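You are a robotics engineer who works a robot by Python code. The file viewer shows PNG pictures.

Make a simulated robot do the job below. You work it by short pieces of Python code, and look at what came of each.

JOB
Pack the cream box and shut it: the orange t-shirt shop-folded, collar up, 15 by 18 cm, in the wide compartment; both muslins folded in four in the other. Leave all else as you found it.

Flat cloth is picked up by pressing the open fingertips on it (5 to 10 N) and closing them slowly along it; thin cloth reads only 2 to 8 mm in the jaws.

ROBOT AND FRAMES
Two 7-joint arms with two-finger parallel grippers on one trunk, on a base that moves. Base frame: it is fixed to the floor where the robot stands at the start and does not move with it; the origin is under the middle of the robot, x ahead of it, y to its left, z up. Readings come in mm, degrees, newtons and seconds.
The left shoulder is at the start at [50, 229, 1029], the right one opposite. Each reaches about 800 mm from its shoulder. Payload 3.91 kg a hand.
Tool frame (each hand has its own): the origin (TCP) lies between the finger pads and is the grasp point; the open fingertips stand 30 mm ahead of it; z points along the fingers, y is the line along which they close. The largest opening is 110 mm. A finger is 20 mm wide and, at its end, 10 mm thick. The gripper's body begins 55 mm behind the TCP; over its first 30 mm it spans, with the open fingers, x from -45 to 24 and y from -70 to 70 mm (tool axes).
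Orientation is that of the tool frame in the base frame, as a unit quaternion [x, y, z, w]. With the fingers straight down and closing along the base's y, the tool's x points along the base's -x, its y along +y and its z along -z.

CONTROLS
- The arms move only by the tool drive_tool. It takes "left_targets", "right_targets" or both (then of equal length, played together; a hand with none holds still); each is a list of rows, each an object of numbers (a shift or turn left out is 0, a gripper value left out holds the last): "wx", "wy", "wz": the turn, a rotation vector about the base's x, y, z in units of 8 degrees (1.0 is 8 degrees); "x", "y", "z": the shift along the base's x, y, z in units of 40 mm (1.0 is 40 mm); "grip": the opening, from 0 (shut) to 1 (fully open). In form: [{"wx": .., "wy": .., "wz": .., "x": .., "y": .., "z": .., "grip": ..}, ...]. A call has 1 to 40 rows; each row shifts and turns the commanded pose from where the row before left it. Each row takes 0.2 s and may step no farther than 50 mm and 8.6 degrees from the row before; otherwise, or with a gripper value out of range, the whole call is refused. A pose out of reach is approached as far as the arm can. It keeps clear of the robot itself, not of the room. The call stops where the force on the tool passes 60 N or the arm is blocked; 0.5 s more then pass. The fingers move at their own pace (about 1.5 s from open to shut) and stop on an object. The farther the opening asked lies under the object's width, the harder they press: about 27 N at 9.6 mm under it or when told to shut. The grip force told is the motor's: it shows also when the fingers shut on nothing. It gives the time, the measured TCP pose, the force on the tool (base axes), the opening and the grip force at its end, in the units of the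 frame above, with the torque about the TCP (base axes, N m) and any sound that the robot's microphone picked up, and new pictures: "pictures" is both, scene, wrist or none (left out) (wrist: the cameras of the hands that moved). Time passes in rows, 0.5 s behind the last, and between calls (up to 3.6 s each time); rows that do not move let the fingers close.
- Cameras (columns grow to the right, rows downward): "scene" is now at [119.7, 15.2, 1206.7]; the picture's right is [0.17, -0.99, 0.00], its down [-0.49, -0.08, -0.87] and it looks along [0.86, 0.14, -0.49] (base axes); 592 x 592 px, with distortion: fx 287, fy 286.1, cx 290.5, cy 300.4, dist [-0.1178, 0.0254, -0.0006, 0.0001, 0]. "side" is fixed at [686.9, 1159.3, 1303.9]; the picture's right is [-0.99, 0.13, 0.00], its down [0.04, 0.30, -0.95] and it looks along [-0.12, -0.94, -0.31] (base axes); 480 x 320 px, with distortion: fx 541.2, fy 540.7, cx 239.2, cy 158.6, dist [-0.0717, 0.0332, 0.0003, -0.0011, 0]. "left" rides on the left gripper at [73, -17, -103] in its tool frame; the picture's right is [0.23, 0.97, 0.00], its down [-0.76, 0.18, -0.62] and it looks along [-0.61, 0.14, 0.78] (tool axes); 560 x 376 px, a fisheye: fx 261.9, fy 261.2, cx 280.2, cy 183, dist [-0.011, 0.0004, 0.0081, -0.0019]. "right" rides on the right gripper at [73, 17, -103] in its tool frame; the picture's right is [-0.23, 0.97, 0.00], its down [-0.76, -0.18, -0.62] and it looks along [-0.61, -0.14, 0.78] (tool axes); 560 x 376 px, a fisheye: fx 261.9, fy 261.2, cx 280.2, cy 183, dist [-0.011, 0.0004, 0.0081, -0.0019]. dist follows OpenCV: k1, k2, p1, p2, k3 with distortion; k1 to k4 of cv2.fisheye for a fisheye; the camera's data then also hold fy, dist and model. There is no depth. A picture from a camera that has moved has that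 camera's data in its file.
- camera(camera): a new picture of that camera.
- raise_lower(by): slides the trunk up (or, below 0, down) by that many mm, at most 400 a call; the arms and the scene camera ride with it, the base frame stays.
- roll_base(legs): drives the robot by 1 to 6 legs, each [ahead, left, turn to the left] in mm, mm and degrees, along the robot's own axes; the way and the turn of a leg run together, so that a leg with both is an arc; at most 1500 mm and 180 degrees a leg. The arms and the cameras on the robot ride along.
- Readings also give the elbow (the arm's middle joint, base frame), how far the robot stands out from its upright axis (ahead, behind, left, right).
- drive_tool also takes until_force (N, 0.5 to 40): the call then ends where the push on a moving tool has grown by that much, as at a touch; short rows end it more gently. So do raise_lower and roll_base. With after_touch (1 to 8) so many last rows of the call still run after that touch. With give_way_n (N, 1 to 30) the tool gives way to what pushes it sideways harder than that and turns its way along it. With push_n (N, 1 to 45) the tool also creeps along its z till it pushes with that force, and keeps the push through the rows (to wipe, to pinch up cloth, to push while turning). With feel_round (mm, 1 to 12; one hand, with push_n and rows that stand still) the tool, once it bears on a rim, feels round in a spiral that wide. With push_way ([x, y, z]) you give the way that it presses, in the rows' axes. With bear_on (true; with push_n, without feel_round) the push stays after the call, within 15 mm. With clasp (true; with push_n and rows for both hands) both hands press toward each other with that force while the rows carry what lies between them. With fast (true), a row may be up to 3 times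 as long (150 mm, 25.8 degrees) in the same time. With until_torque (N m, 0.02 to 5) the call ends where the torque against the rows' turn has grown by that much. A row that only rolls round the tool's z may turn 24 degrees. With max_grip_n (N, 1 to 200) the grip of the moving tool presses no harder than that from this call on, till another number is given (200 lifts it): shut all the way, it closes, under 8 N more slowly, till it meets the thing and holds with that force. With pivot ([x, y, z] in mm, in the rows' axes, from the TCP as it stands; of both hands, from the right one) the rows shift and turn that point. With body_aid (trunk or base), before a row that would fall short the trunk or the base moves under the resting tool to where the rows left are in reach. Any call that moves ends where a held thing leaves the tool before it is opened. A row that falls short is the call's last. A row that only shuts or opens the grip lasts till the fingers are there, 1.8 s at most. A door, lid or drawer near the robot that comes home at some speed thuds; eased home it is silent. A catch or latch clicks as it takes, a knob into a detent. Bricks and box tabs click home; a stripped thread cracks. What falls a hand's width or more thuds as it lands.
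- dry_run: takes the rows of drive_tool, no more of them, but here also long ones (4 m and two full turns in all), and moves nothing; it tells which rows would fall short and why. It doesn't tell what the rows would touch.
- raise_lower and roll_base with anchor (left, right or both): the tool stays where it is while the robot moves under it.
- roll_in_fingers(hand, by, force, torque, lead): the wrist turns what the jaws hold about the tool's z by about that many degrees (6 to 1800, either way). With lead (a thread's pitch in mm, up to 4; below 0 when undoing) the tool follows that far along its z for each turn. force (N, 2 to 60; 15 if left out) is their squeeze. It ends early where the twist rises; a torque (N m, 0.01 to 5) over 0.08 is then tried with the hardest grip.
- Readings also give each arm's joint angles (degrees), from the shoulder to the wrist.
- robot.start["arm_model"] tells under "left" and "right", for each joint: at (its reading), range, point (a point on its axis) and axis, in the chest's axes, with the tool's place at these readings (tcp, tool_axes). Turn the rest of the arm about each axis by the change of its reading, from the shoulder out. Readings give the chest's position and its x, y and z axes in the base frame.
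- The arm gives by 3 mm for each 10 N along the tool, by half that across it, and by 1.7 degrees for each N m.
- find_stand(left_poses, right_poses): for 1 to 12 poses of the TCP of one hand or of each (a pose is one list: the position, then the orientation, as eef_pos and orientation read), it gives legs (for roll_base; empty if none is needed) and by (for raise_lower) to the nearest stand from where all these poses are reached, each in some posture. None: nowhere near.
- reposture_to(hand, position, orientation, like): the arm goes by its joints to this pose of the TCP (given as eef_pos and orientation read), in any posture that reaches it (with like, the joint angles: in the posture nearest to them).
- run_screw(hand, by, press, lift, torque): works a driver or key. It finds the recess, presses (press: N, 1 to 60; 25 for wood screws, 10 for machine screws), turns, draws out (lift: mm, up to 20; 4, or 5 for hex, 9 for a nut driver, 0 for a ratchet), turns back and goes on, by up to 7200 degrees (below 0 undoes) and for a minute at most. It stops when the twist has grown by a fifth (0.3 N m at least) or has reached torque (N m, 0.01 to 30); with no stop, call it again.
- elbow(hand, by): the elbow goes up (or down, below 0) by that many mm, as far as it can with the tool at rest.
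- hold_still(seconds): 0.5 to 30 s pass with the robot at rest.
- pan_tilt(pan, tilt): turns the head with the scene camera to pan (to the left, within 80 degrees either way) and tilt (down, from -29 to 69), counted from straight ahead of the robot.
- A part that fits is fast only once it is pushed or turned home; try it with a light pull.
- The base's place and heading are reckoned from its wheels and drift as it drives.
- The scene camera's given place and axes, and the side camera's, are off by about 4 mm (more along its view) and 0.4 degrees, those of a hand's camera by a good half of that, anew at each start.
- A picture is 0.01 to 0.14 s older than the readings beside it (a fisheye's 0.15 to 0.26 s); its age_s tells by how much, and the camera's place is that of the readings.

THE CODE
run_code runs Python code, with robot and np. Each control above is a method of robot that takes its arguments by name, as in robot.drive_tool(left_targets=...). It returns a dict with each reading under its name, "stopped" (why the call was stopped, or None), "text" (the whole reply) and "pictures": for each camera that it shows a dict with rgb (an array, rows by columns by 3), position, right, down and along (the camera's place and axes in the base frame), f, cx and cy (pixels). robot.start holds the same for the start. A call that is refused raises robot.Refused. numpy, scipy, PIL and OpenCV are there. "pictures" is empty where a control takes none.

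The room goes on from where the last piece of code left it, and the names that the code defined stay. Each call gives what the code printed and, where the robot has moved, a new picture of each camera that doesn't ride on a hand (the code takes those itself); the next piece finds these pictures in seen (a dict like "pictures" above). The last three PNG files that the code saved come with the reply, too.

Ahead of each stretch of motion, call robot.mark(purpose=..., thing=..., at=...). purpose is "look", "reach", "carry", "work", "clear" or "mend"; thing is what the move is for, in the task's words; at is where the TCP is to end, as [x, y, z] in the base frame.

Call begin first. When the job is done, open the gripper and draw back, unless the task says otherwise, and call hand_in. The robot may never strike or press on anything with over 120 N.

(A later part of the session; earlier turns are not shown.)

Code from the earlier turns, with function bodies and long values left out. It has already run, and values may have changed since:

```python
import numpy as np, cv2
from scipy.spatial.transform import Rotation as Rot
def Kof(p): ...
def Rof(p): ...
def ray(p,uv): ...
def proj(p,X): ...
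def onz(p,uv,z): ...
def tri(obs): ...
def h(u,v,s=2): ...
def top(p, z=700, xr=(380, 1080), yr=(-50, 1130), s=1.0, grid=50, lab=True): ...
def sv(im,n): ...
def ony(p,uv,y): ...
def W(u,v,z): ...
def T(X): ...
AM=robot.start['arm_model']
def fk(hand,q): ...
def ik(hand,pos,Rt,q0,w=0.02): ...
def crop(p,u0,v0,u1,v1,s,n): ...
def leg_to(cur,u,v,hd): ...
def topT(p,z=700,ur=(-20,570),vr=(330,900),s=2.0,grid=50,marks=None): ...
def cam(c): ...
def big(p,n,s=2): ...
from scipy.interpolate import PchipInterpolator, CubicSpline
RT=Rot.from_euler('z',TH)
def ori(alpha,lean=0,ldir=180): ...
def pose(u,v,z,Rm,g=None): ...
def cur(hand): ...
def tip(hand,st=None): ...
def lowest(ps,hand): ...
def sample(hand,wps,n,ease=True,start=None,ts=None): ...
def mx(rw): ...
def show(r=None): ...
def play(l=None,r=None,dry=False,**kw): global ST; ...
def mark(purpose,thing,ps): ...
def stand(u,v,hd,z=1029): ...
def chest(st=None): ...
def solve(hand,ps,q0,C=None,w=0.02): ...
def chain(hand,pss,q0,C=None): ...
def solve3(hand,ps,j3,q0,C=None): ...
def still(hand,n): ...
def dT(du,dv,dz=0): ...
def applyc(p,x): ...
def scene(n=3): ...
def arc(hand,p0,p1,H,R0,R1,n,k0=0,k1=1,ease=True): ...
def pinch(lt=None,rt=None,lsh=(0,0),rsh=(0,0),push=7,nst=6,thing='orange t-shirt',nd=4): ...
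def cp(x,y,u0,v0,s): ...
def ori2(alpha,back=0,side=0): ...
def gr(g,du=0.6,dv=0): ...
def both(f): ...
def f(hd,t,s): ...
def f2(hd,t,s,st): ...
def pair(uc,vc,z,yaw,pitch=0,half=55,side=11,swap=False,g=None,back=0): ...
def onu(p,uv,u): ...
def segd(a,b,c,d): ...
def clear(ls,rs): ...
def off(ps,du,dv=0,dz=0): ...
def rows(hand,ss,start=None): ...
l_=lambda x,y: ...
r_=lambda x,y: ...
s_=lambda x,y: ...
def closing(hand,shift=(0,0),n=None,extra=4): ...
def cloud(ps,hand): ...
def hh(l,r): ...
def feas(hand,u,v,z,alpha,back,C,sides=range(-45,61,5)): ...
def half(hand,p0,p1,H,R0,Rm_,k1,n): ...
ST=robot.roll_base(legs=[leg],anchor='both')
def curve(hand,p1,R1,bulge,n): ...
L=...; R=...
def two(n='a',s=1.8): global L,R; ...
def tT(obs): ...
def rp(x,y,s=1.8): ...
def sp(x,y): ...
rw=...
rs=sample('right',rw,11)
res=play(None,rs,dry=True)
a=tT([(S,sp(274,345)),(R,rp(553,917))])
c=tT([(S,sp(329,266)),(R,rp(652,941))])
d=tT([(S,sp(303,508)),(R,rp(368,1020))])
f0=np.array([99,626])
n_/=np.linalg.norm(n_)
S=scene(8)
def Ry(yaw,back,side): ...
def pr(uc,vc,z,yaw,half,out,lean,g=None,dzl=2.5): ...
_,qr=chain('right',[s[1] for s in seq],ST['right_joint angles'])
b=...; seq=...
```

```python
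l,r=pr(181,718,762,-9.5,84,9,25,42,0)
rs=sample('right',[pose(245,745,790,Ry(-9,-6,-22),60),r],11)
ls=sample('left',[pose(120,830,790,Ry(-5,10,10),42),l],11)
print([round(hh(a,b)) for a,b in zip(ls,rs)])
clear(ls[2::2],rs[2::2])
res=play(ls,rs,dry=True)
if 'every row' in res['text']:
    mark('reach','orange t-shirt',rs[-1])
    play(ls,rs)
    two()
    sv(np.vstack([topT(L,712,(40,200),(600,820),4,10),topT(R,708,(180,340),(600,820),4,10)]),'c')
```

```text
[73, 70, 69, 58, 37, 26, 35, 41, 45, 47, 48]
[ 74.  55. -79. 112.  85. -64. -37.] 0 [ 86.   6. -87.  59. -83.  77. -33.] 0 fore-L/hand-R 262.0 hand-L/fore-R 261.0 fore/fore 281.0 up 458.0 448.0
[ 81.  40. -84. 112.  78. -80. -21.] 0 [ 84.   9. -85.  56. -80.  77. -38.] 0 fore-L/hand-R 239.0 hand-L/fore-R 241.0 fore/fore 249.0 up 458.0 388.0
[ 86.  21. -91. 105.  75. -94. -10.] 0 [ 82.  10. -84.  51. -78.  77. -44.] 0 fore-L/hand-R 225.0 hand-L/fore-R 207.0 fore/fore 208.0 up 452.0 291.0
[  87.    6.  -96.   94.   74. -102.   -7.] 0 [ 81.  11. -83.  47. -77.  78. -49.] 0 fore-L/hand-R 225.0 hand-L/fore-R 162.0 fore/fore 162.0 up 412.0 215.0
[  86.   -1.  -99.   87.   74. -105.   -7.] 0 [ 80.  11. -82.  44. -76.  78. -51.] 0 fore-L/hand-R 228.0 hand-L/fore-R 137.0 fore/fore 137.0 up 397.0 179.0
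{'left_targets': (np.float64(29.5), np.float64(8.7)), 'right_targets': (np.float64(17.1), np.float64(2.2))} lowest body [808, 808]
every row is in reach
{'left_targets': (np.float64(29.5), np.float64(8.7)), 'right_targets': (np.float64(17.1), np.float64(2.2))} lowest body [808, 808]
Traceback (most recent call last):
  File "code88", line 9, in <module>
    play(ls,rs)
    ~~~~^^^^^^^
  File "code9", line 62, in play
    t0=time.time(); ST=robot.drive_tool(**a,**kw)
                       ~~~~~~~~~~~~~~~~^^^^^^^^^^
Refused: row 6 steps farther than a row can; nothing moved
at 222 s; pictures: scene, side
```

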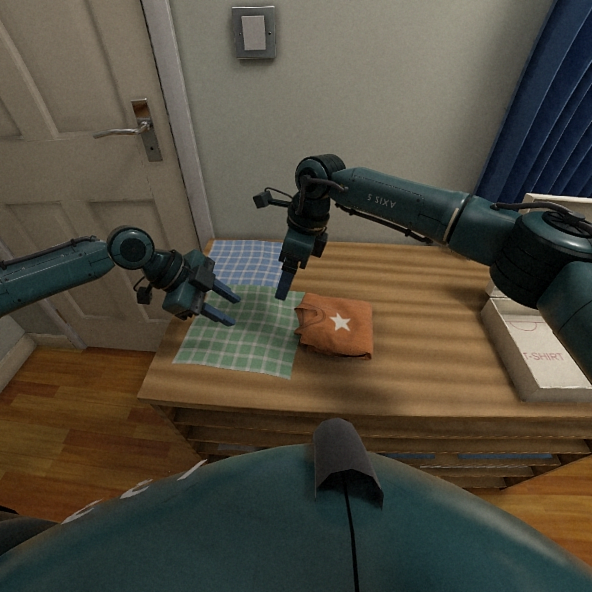

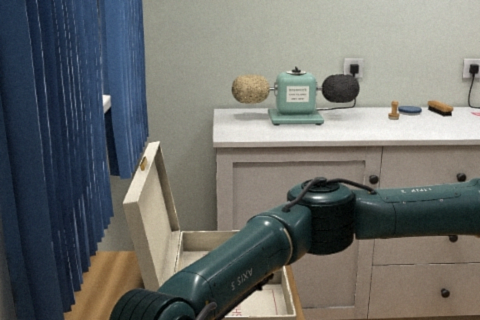

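```python
rs=sample('right',[pose(245,745,790,Ry(-9,-6,-22),60),r],13)
ls=sample('left',[pose(115,830,790,Ry(-5,11,10),42),l],13)
print([round(hh(a,b)) for a,b in zip(ls,rs)])
mark('reach','orange t-shirt',rs[-1])
play(ls,rs)
two()
sv(np.vstack([topT(L,712,(40,200),(600,820),4,10),topT(R,708,(180,340),(600,820),4,10)]),'c')
```

```text
[74, 72, 71, 69, 53, 37, 31, 38, 43, 46, 47, 48, 48]
{'left_targets': (np.float64(24.8), np.float64(7.3)), 'right_targets': (np.float64(14.5), np.float64(1.9))} lowest body [808, 808]
t 225.2 stopped None []
left tip [ 98.3 731.9 762.3] F [-0.1, 0.0, 0.6] w 40.3 gf 0.0 q [90.7, -1.6, -102.1, 87.0, 79.6, -101.7, -6.6] elb [  38.  939. 1021.]
right tip [263.6 704.2 762.5] F [1.0, -0.1, 0.3] w 41.9 gf 0.1 q [81.5, 11.0, -84.2, 44.9, -74.0, 77.8, -51.1] elb [ 13. 470. 978.]
chest z 1021.9
wall s 1.3
at 225 s; pictures: scene, side, a.png, c.png
```

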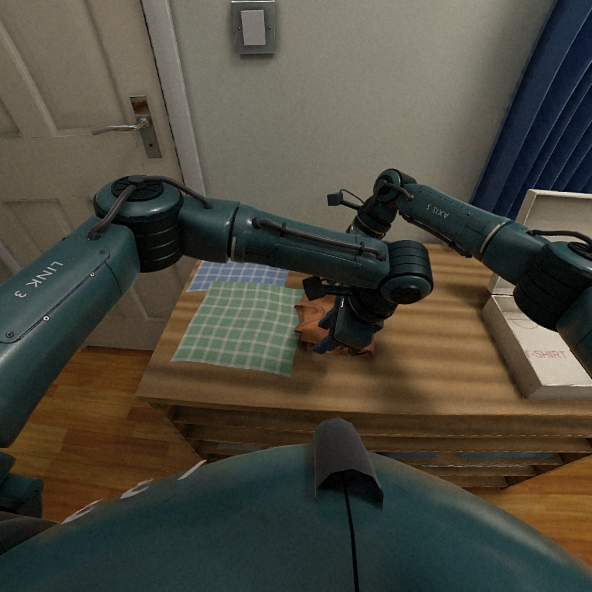

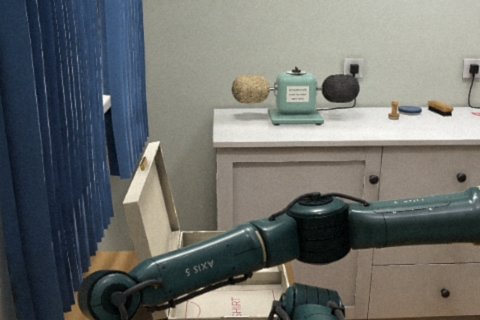

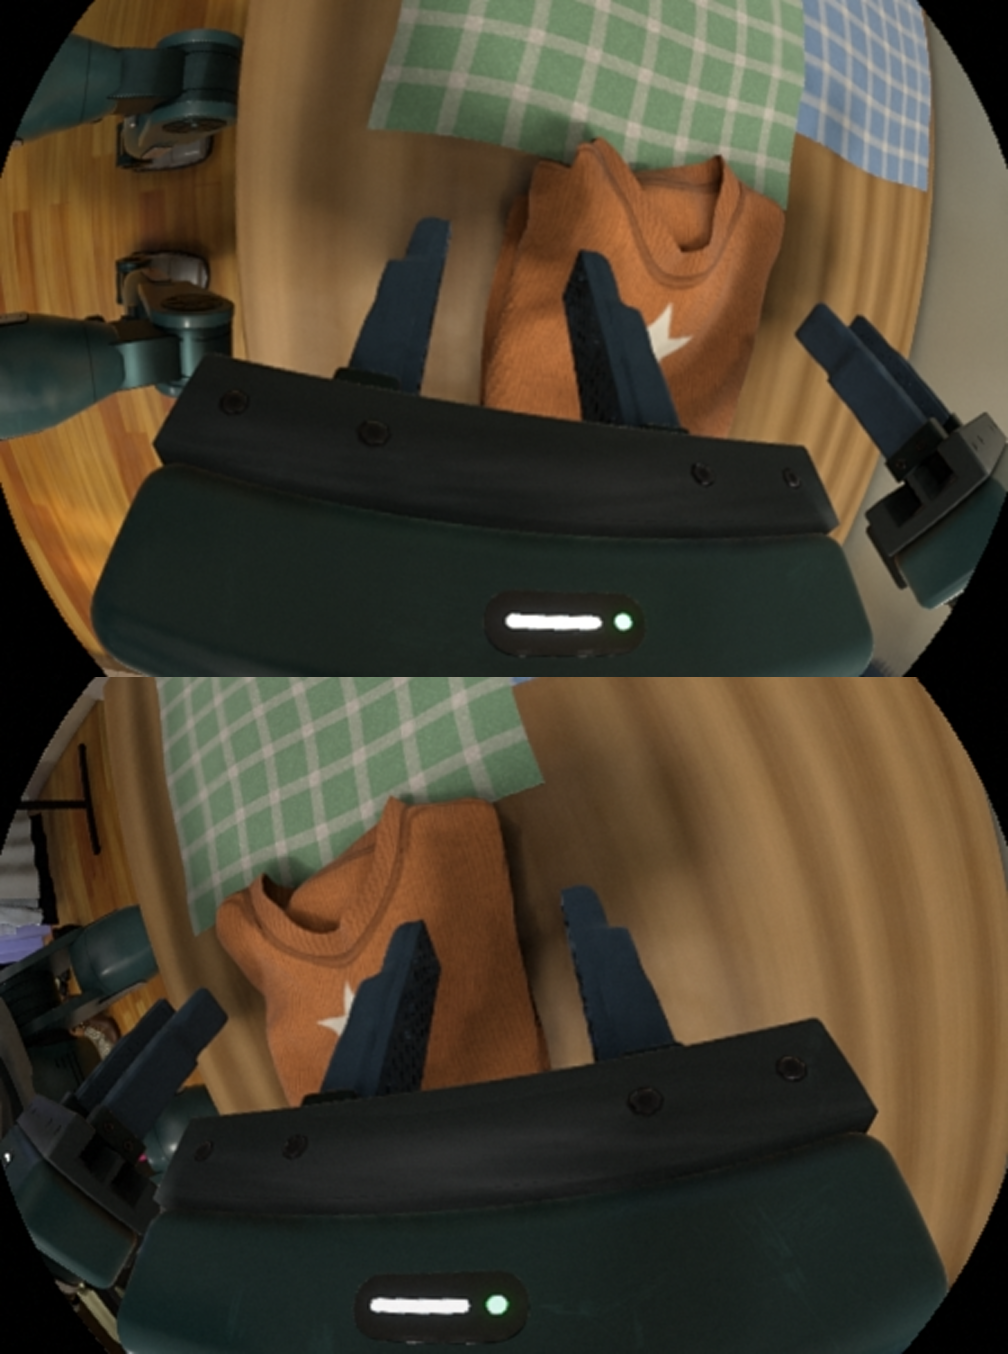

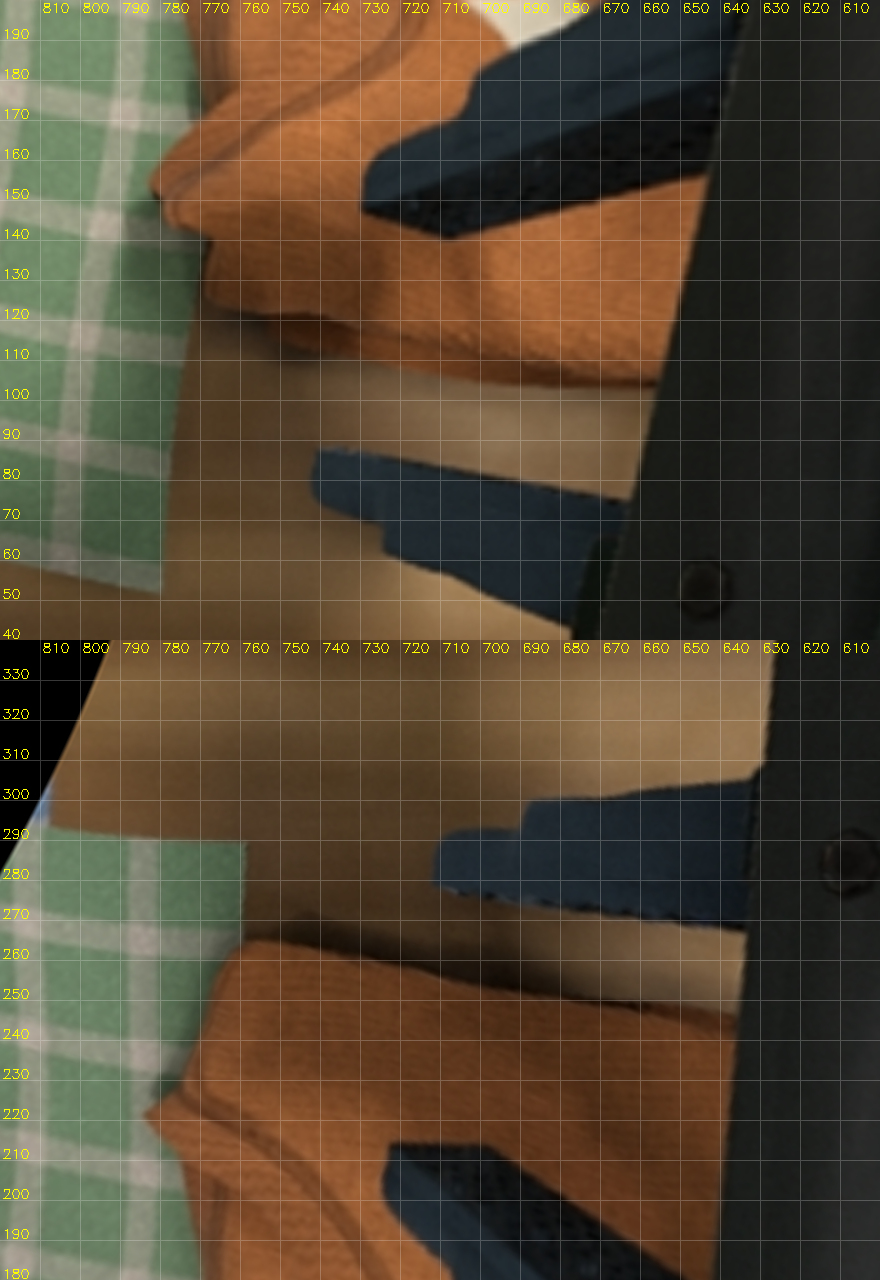

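```python
print('near green corner',T(onz(L,np.array([h(369,128,1.8)]),701.5)[0]),T(onz(R,np.array([rp(196,936)]),699)[0]))
print('far green corner',T(onz(R,np.array([rp(543,783)]),699)[0]))
tT([(L,h(722,156,1.8)),(R,rp(391,798))]); tT([(L,h(598,139,1.8)),(R,rp(264,873))])
# other hand's inner fingertip corner as seen
def fingertip(hand,sy,sx):
    p,Rm,_=cur(hand); g=ST[hand+'_grip_width']; return p+Rm.apply([sx*10,sy*(g/2+9),30])
for sx in(-1,1):
    print('right tip in L',(proj(L,fingertip('right',-1,sx)[None])[0]+.5)*1.8,'left tip in R',(proj(R,fingertip('left',1,sx)[None])[0]+.5)*1.8+[0,677])
lt=pose(113,734,718,Ry(-9.5,11,-26),40); rt=pose(254,715,716,Ry(-9.5,-11,-26),36)
print(hh(off(lt,15,-2.5),off(rt,-14,2.4)))
chain('right',[rt,off(rt,0,0,-10)],ST['right_joint angles'])
```

```text
near green corner [ 52.07896612 781.28144111 701.5       ] [ 46.89702131 780.187067   699.        ]
far green corner [288.01347609 760.37909206 699.        ]
[224.  782.  714.5] [[-0.6, 1.6], [-0.7, -1.9]]
[147.4 778.7 724.3] [[-0.2, 0.8], [-0.2, -0.7]]
right tip in L [780.98209057 337.40503954] left tip in R [ 226.55039118 1015.00217203]
right tip in L [805.63441661 304.3563405 ] left tip in R [201.71312937 982.37019337]
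5.045450023891152
right [ 77.   9. -84.  42. -74.  75. -53.] err 0.0 elb [  9. 481. 953.] wrist [275. 614. 910.] d 584
right [ 76.   8. -85.  41. -74.  74. -54.] err 0.0 elb [  8. 484. 948.] wrist [275. 614. 900.] d 586
at 225 s; pictures: none, as the robot has not moved
```

```python
lt=pose(113,734,716,Ry(-9.5,11,-26),40); rt=pose(254,716,715,Ry(-9.5,-11,-26),38)
ls=sample('left',[pose(110,724,740,lt[1],40),lt],6); rs=sample('right',[pose(253,708,736,rt[1],38),rt],6)
mark('reach','orange t-shirt',rt)
play(ls,rs)
n=9
l=still('left',5)+closing('left',(16,-2.6,-2.5),n); r=still('right',5)+closing('right',(-15.5,2.6,-2.5),n)
play(l,r,push_n=7,push_way=[0,0,-1])
two()
S=scene(3); crop(S,240,240,440,400,5,'b')
```

```text
{'left_targets': (np.float64(12.4), np.float64(1.2)), 'right_targets': (np.float64(12.6), np.float64(1.1))} lowest body [758, 757]
t 226.7 stopped None []
left tip [112.9 733.8 715.1] F [-0.1, -0.5, 0.9] w 40.3 gf 0.1 q [86.2, -3.1, -107.3, 82.8, 73.7, -96.6, -6.2] elb [  36.  931. 1000.]
right tip [254.8 716.3 714.6] F [0.9, -0.8, 0.1] w 37.9 gf 0.0 q [76.2, 8.3, -84.3, 40.2, -73.6, 74.8, -54.2] elb [  9. 485. 954.]
chest z 1026.1
wall s 3.3
{'left_targets': (np.float64(1.8), np.float64(0.0)), 'right_targets': (np.float64(1.8), np.float64(0.0))} lowest body [755, 754]
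t 230.5 stopped None []
left tip [127.5 730.2 711.9] F [-1.9, 0.1, 7.4] w 7.0 gf 6.9 q [85.5, -4.2, -107.4, 78.5, 72.9, -95.8, -9.2] elb [ 35. 925. 996.]
right tip [239.5 718.5 705.4] F [2.8, -0.6, 6.8] w 4.2 gf 27.0 q [74.8, 11.4, -85.0, 47.5, -74.7, 72.3, -50.6] elb [  5. 468. 947.]
chest z 1026.1
wall s 20.7
at 231 s; pictures: scene, side, a.png, b.png
```

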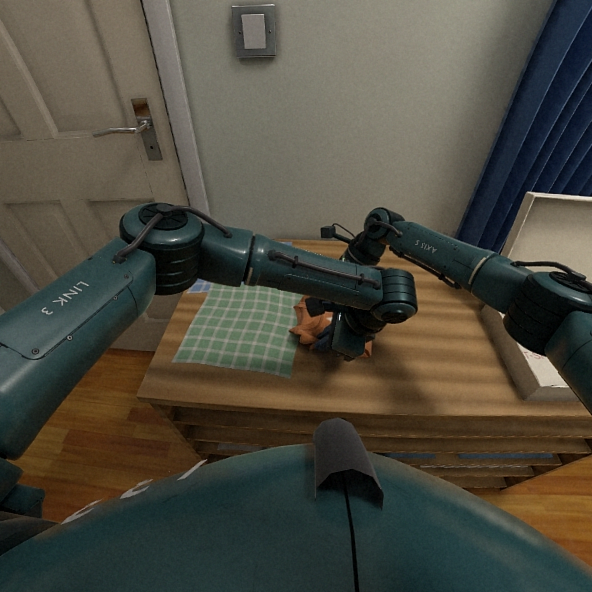

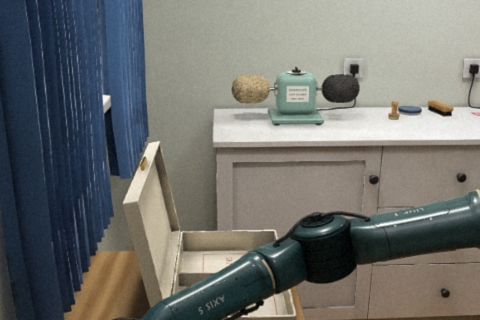

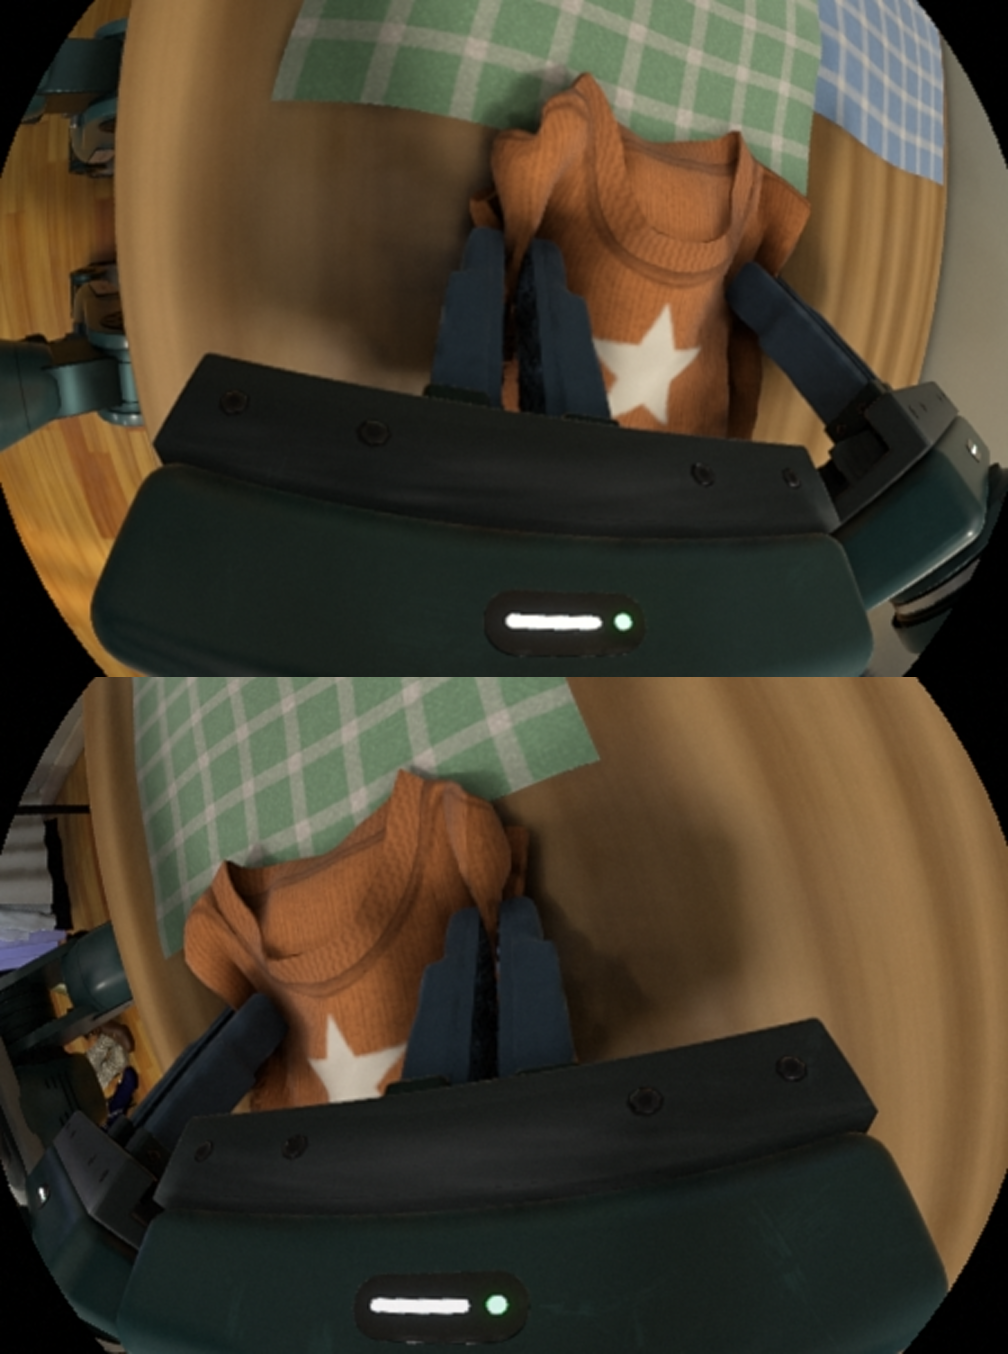

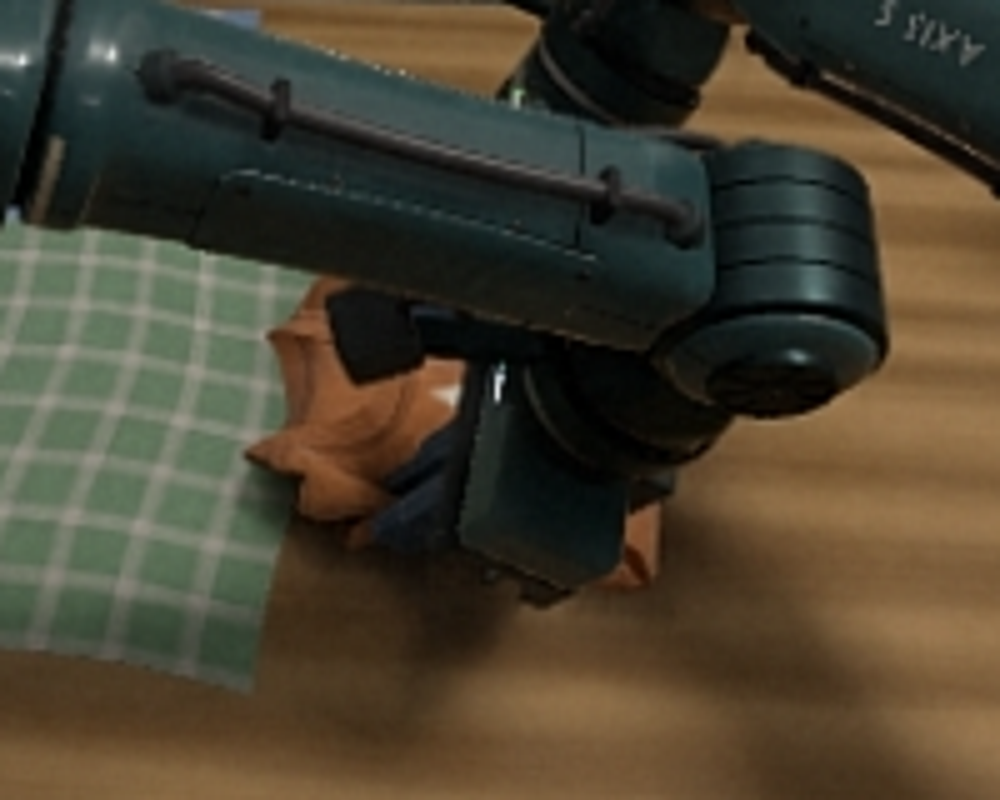

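```python
L0,R0=L,R
ls=sample('left',[off(cur('left'),0,0,26)],5); rs=sample('right',[off(cur('right'),0,0,30)],5)
mark('carry','orange t-shirt',rs[-1])
lr=rows('left',ls); rr=rows('right',rs); lr[0]['grip']=0; rr[0]['grip']=0
ST=robot.drive_tool(left_targets=lr,right_targets=rr); show()
two()
S=scene(3); crop(S,240,240,440,400,5,'b')
```

```text
t 231.9 stopped None []
left tip [128.2 730.9 735.6] F [0.2, 0.2, 0.3] w 6.2 gf 4.6 q [87.7, -3.2, -105.3, 80.4, 74.4, -97.9, -9.5] elb [  36.  930. 1009.]
right tip [238.7 717.7 731.2] F [0.7, -0.5, -0.1] w 4.2 gf 26.9 q [77.2, 12.8, -84.6, 50.5, -74.4, 74.2, -47.9] elb [  6. 461. 960.]
chest z 1026.1
at 232 s; pictures: scene, side, a.png, b.png
```

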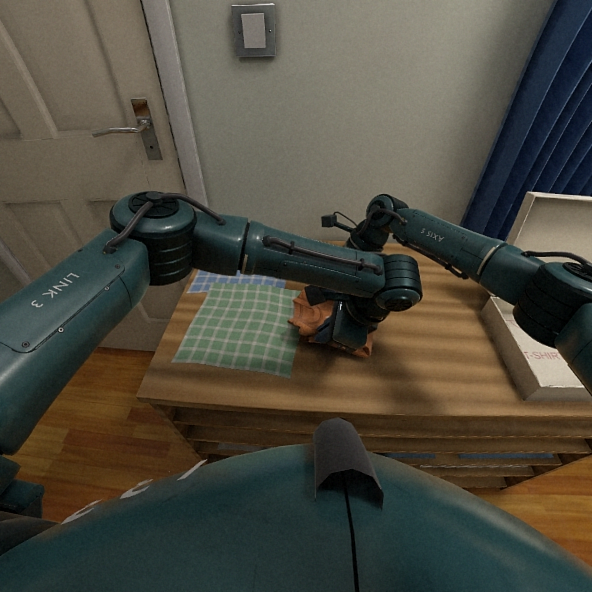

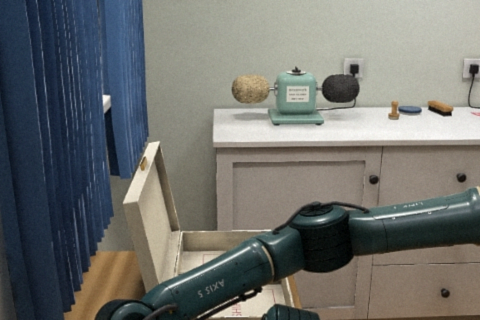

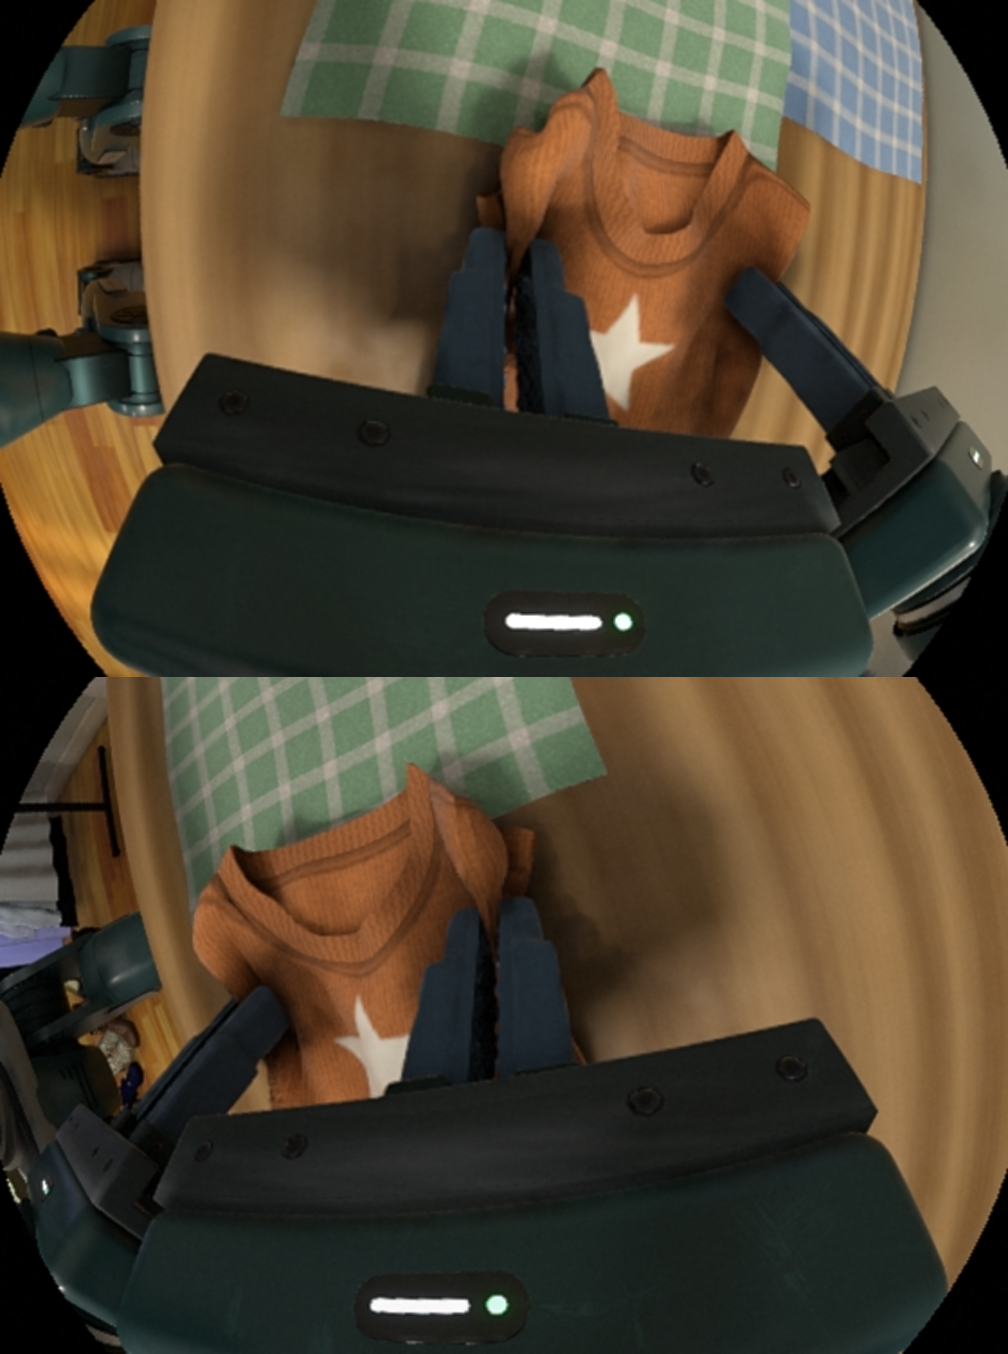

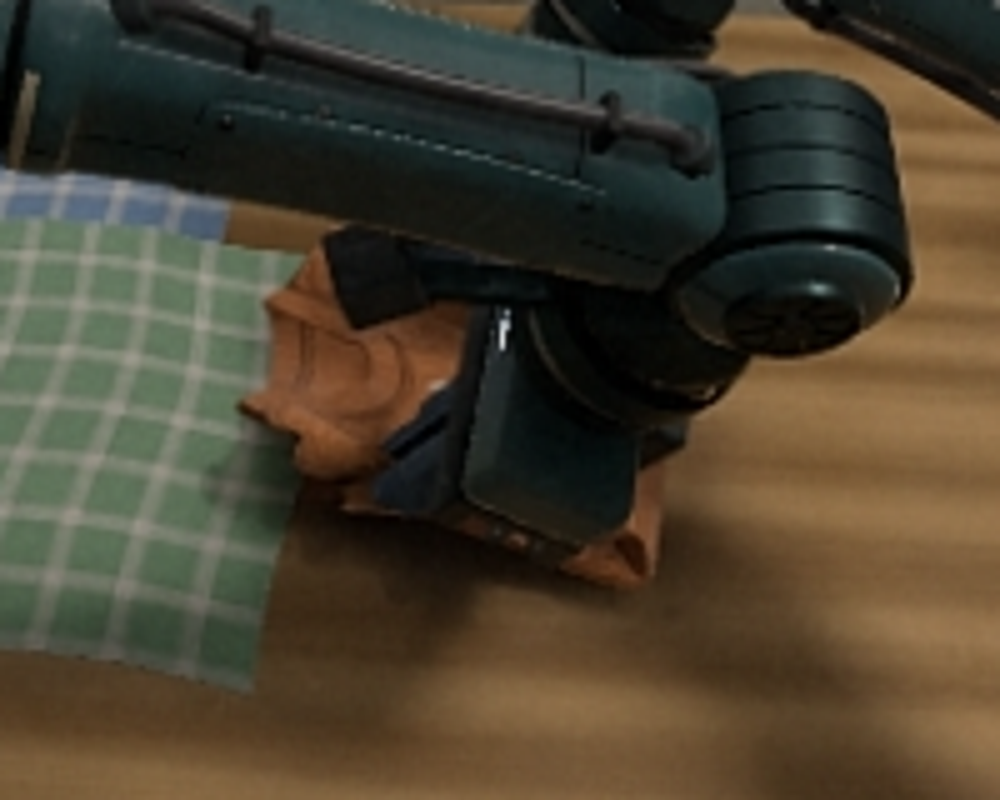

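```python
L1,R1=L,R
ls=sample('left',[off(cur('left'),-2,-12,40)],6); rs=sample('right',[off(cur('right'),-2,-12,40)],6)
lr=rows('left',ls); rr=rows('right',rs); lr[0]['grip']=0; rr[0]['grip']=0
ST=robot.drive_tool(left_targets=lr,right_targets=rr); show()
two()
S=scene(3); crop(S,240,220,440,380,5,'b')
sv(np.hstack([cv2.resize(p['rgb'][30:170,210:340],None,fx=3.5,fy=3.5,interpolation=cv2.INTER_CUBIC) for p in (R0,R1,R)]),'c')
```

```text
t 233.6 stopped None []
left tip [126.6 718.6 775.1] F [0.2, 0.0, 0.3] w 6.2 gf 5.8 q [91.0, -4.5, -101.6, 79.9, 77.1, -101.8, -10.5] elb [  36.  923. 1027.]
right tip [237.1 706.1 771.3] F [0.7, -0.5, -0.3] w 4.2 gf 26.8 q [80.6, 16.0, -83.4, 55.1, -73.3, 77.3, -45.1] elb [  6. 443. 979.]
chest z 1026.1
at 234 s; pictures: scene, side, a.png, b.png, c.png
```

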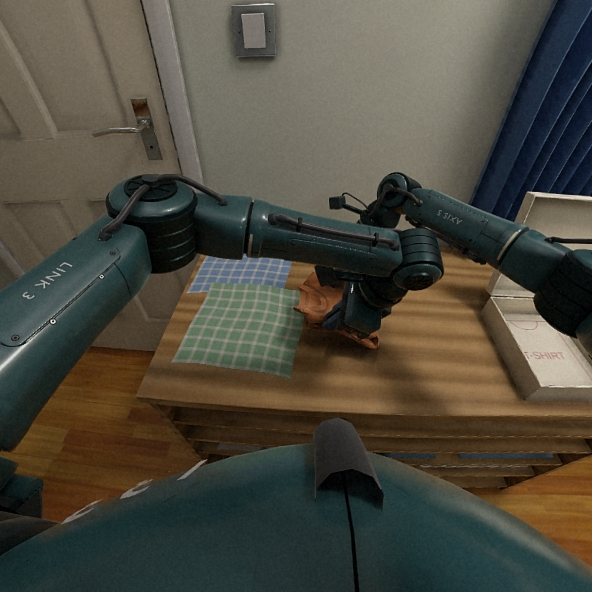

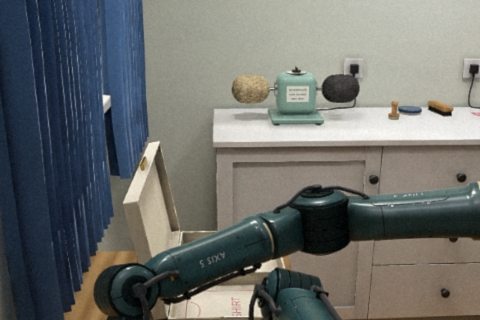

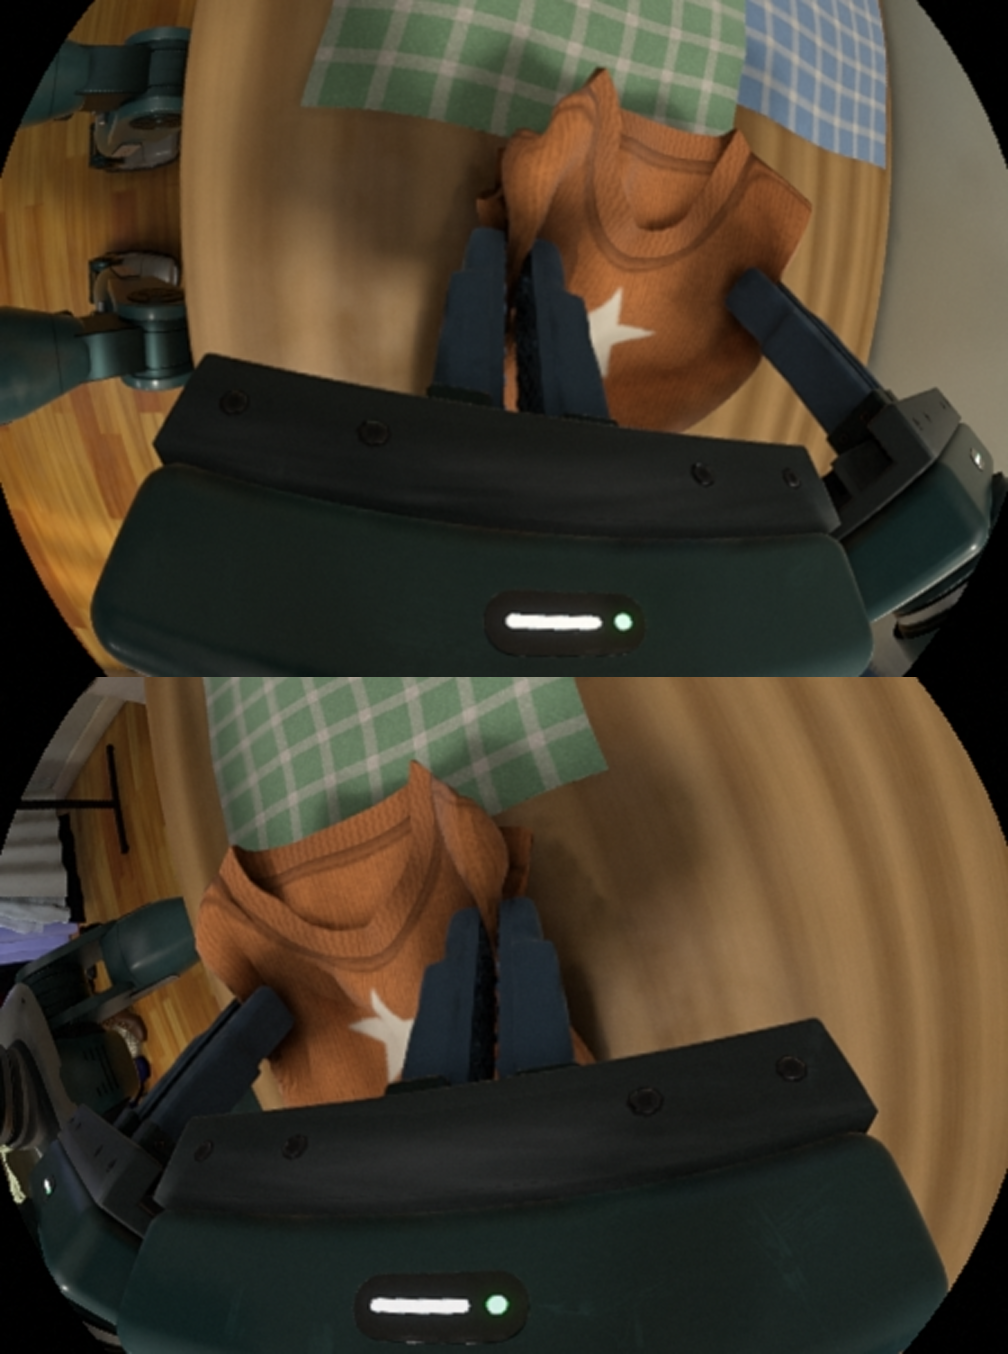

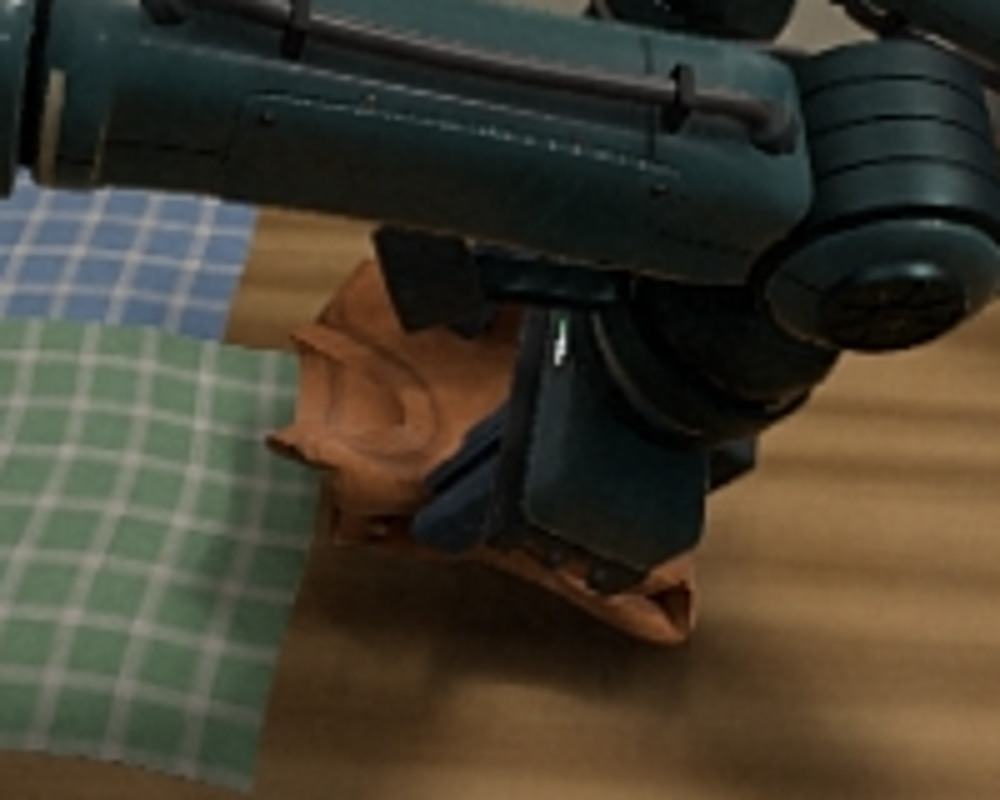

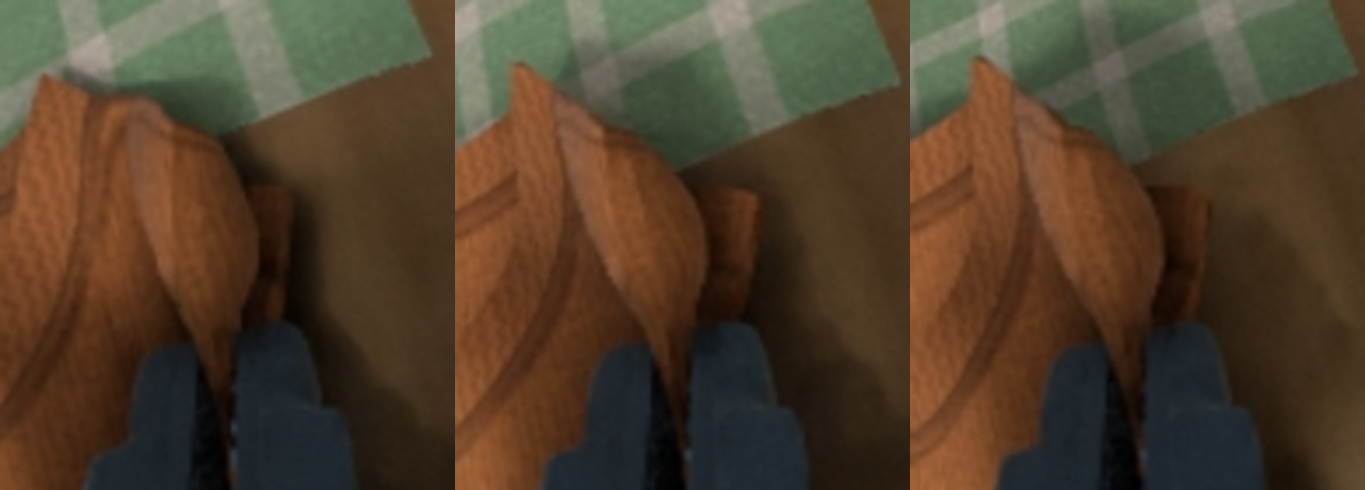

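```python
def mid(): return (tip('left')+tip('right'))/2
def yawnow():
    d=tip('right')-tip('left'); return np.degrees(np.arctan2(d[1],d[0]))
def rigid(keys,n,ease=True):
    """keys: (u,v,z,dyaw,dpitch) of the midpoint of the two fingertips; dpitch>0 = less lean toward the fold"""
    m0=mid(); K=np.array([np.r_[m0,0,0]]+[list(k) for k in keys],float)
    d=[max(np.linalg.norm(K[i+1,:3]-K[i,:3]),abs(K[i+1,3]-K[i,3])*2.5,abs(K[i+1,4]-K[i,4])*3,1e-2) for i in range(len(K)-1)]
    t=np.r_[0,np.cumsum(d)]; t/=t[-1]; k=np.arange(1,n+1)/n
    if ease: k=np.clip(k-0.6*np.sin(2*np.pi*k)/(2*np.pi),0,1)
    P=PchipInterpolator(t,K)(k); M0=W(*m0); ax=W(*tip('right'))-W(*tip('left')); ax[2]=0; ax/=np.linalg.norm(ax)
    out=([],[])
    for p in P:
        Q=Rot.from_euler('z',p[3],degrees=True)*Rot.from_rotvec(-ax*np.radians(p[4]))
        for j,hd in enumerate(('left','right')):
            c=cur(hd); out[j].append((W(*p[:3])+Q.apply(c[0]-M0),Q*c[1],None))
    return out
print(mid(),yawnow())
ls,rs=rigid([(168,690,850,-12,2),(135,650,885,-45,5),(108,610,890,-80.5,8)],20)
print(ls[-1][1].apply([0,0,1]),rs[-1][1].apply([0,0,1]))
clear(ls[3::4],rs[3::4])
res=play(ls,rs,dry=True)
if 'every row' in res['text']:
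    mark('carry','orange t-shirt',rs[-1])
    play(ls,rs)
    two()
    S=scene(3); big(S,'b',2)
```

```text
[181.88836434 712.33607311 773.19965986] -6.431126158601158
[ 0.29105969 -0.21140299 -0.93305575] [ 0.32654751  0.14000854 -0.93475362]
[  94.   -4.  -99.   82.   79. -104.  -12.] 0 [ 83.  19. -83.  60. -73.  79. -40.] 0 fore-L/hand-R 187.0 hand-L/fore-R 132.0 fore/fore 132.0 up 376.0 211.0
[  99.   -1.  -94.   89.   80. -104.  -20.] 0 [ 88.  28. -83.  73. -74.  78. -23.] 0 fore-L/hand-R 187.0 hand-L/fore-R 164.0 fore/fore 164.0 up 388.0 257.0
[102.   6. -90. 101.  79. -96. -45.] 0 [ 93.  46. -83. 101. -83.  75.  21.] 0 fore-L/hand-R 187.0 hand-L/fore-R 185.0 fore/fore 189.0 up 441.0 331.0
[100.  10. -87. 103.  79. -87. -70.] 0 [ 96.  54. -84. 115. -90.  78.  51.] 0 fore-L/hand-R 187.0 hand-L/fore-R 185.0 fore/fore 189.0 up 458.0 365.0
[ 99.  11. -86. 101.  81. -84. -83.] 0 [ 97.  57. -85. 120. -92.  80.  65.] 0 fore-L/hand-R 187.0 hand-L/fore-R 185.0 fore/fore 189.0 up 458.0 380.0
{'left_targets': (np.float64(13.4), np.float64(9.2)), 'right_targets': (np.float64(24.5), np.float64(9.2))} lowest body [824, 819]
every row is in reach
{'left_targets': (np.float64(13.4), np.float64(9.2)), 'right_targets': (np.float64(24.5), np.float64(9.2))} lowest body [824, 819]
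Traceback (most recent call last):
  File "code94", line 24, in <module>
    play(ls,rs)
    ~~~~^^^^^^^
  File "code9", line 62, in play
    t0=time.time(); ST=robot.drive_tool(**a,**kw)
                       ~~~~~~~~~~~~~~~~^^^^^^^^^^
Refused: row 11 steps farther than a row can; nothing moved
at 234 s; pictures: scene, side
```

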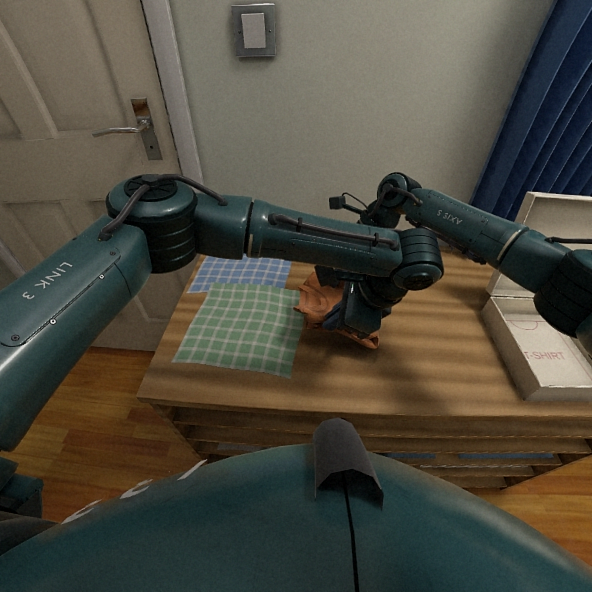

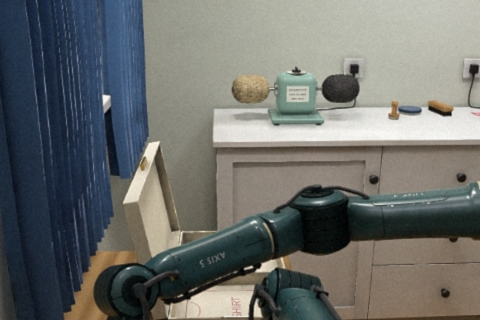

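```python
ls,rs=rigid([(168,690,845,-14,2),(135,650,882,-46,5),(108,610,890,-80.5,8)],24)
mark('carry','orange t-shirt',rs[-1])
play(ls,rs)
two()
S=scene(3); big(S,'b',2)
```

```text
{'left_targets': (np.float64(10.7), np.float64(7.3)), 'right_targets': (np.float64(20.3), np.float64(7.3))} lowest body [822, 818]
t 238.9 stopped None []
left tip [105.2 665.4 891.7] F [0.3, 0.0, 0.4] w 6.2 gf 4.6 q [101.0, 10.7, -88.8, 101.2, 82.2, -81.7, -82.1] elb [  34. 1006. 1088.]
right tip [110.4 553.8 887.6] F [-0.3, 0.3, 0.3] w 4.2 gf 27.1 q [99.1, 57.3, -87.8, 120.4, -92.1, 78.4, 64.9] elb [-120.  266. 1059.]
chest z 1028.6
wall s 26.1
at 239 s; pictures: scene, side, a.png, b.png
```

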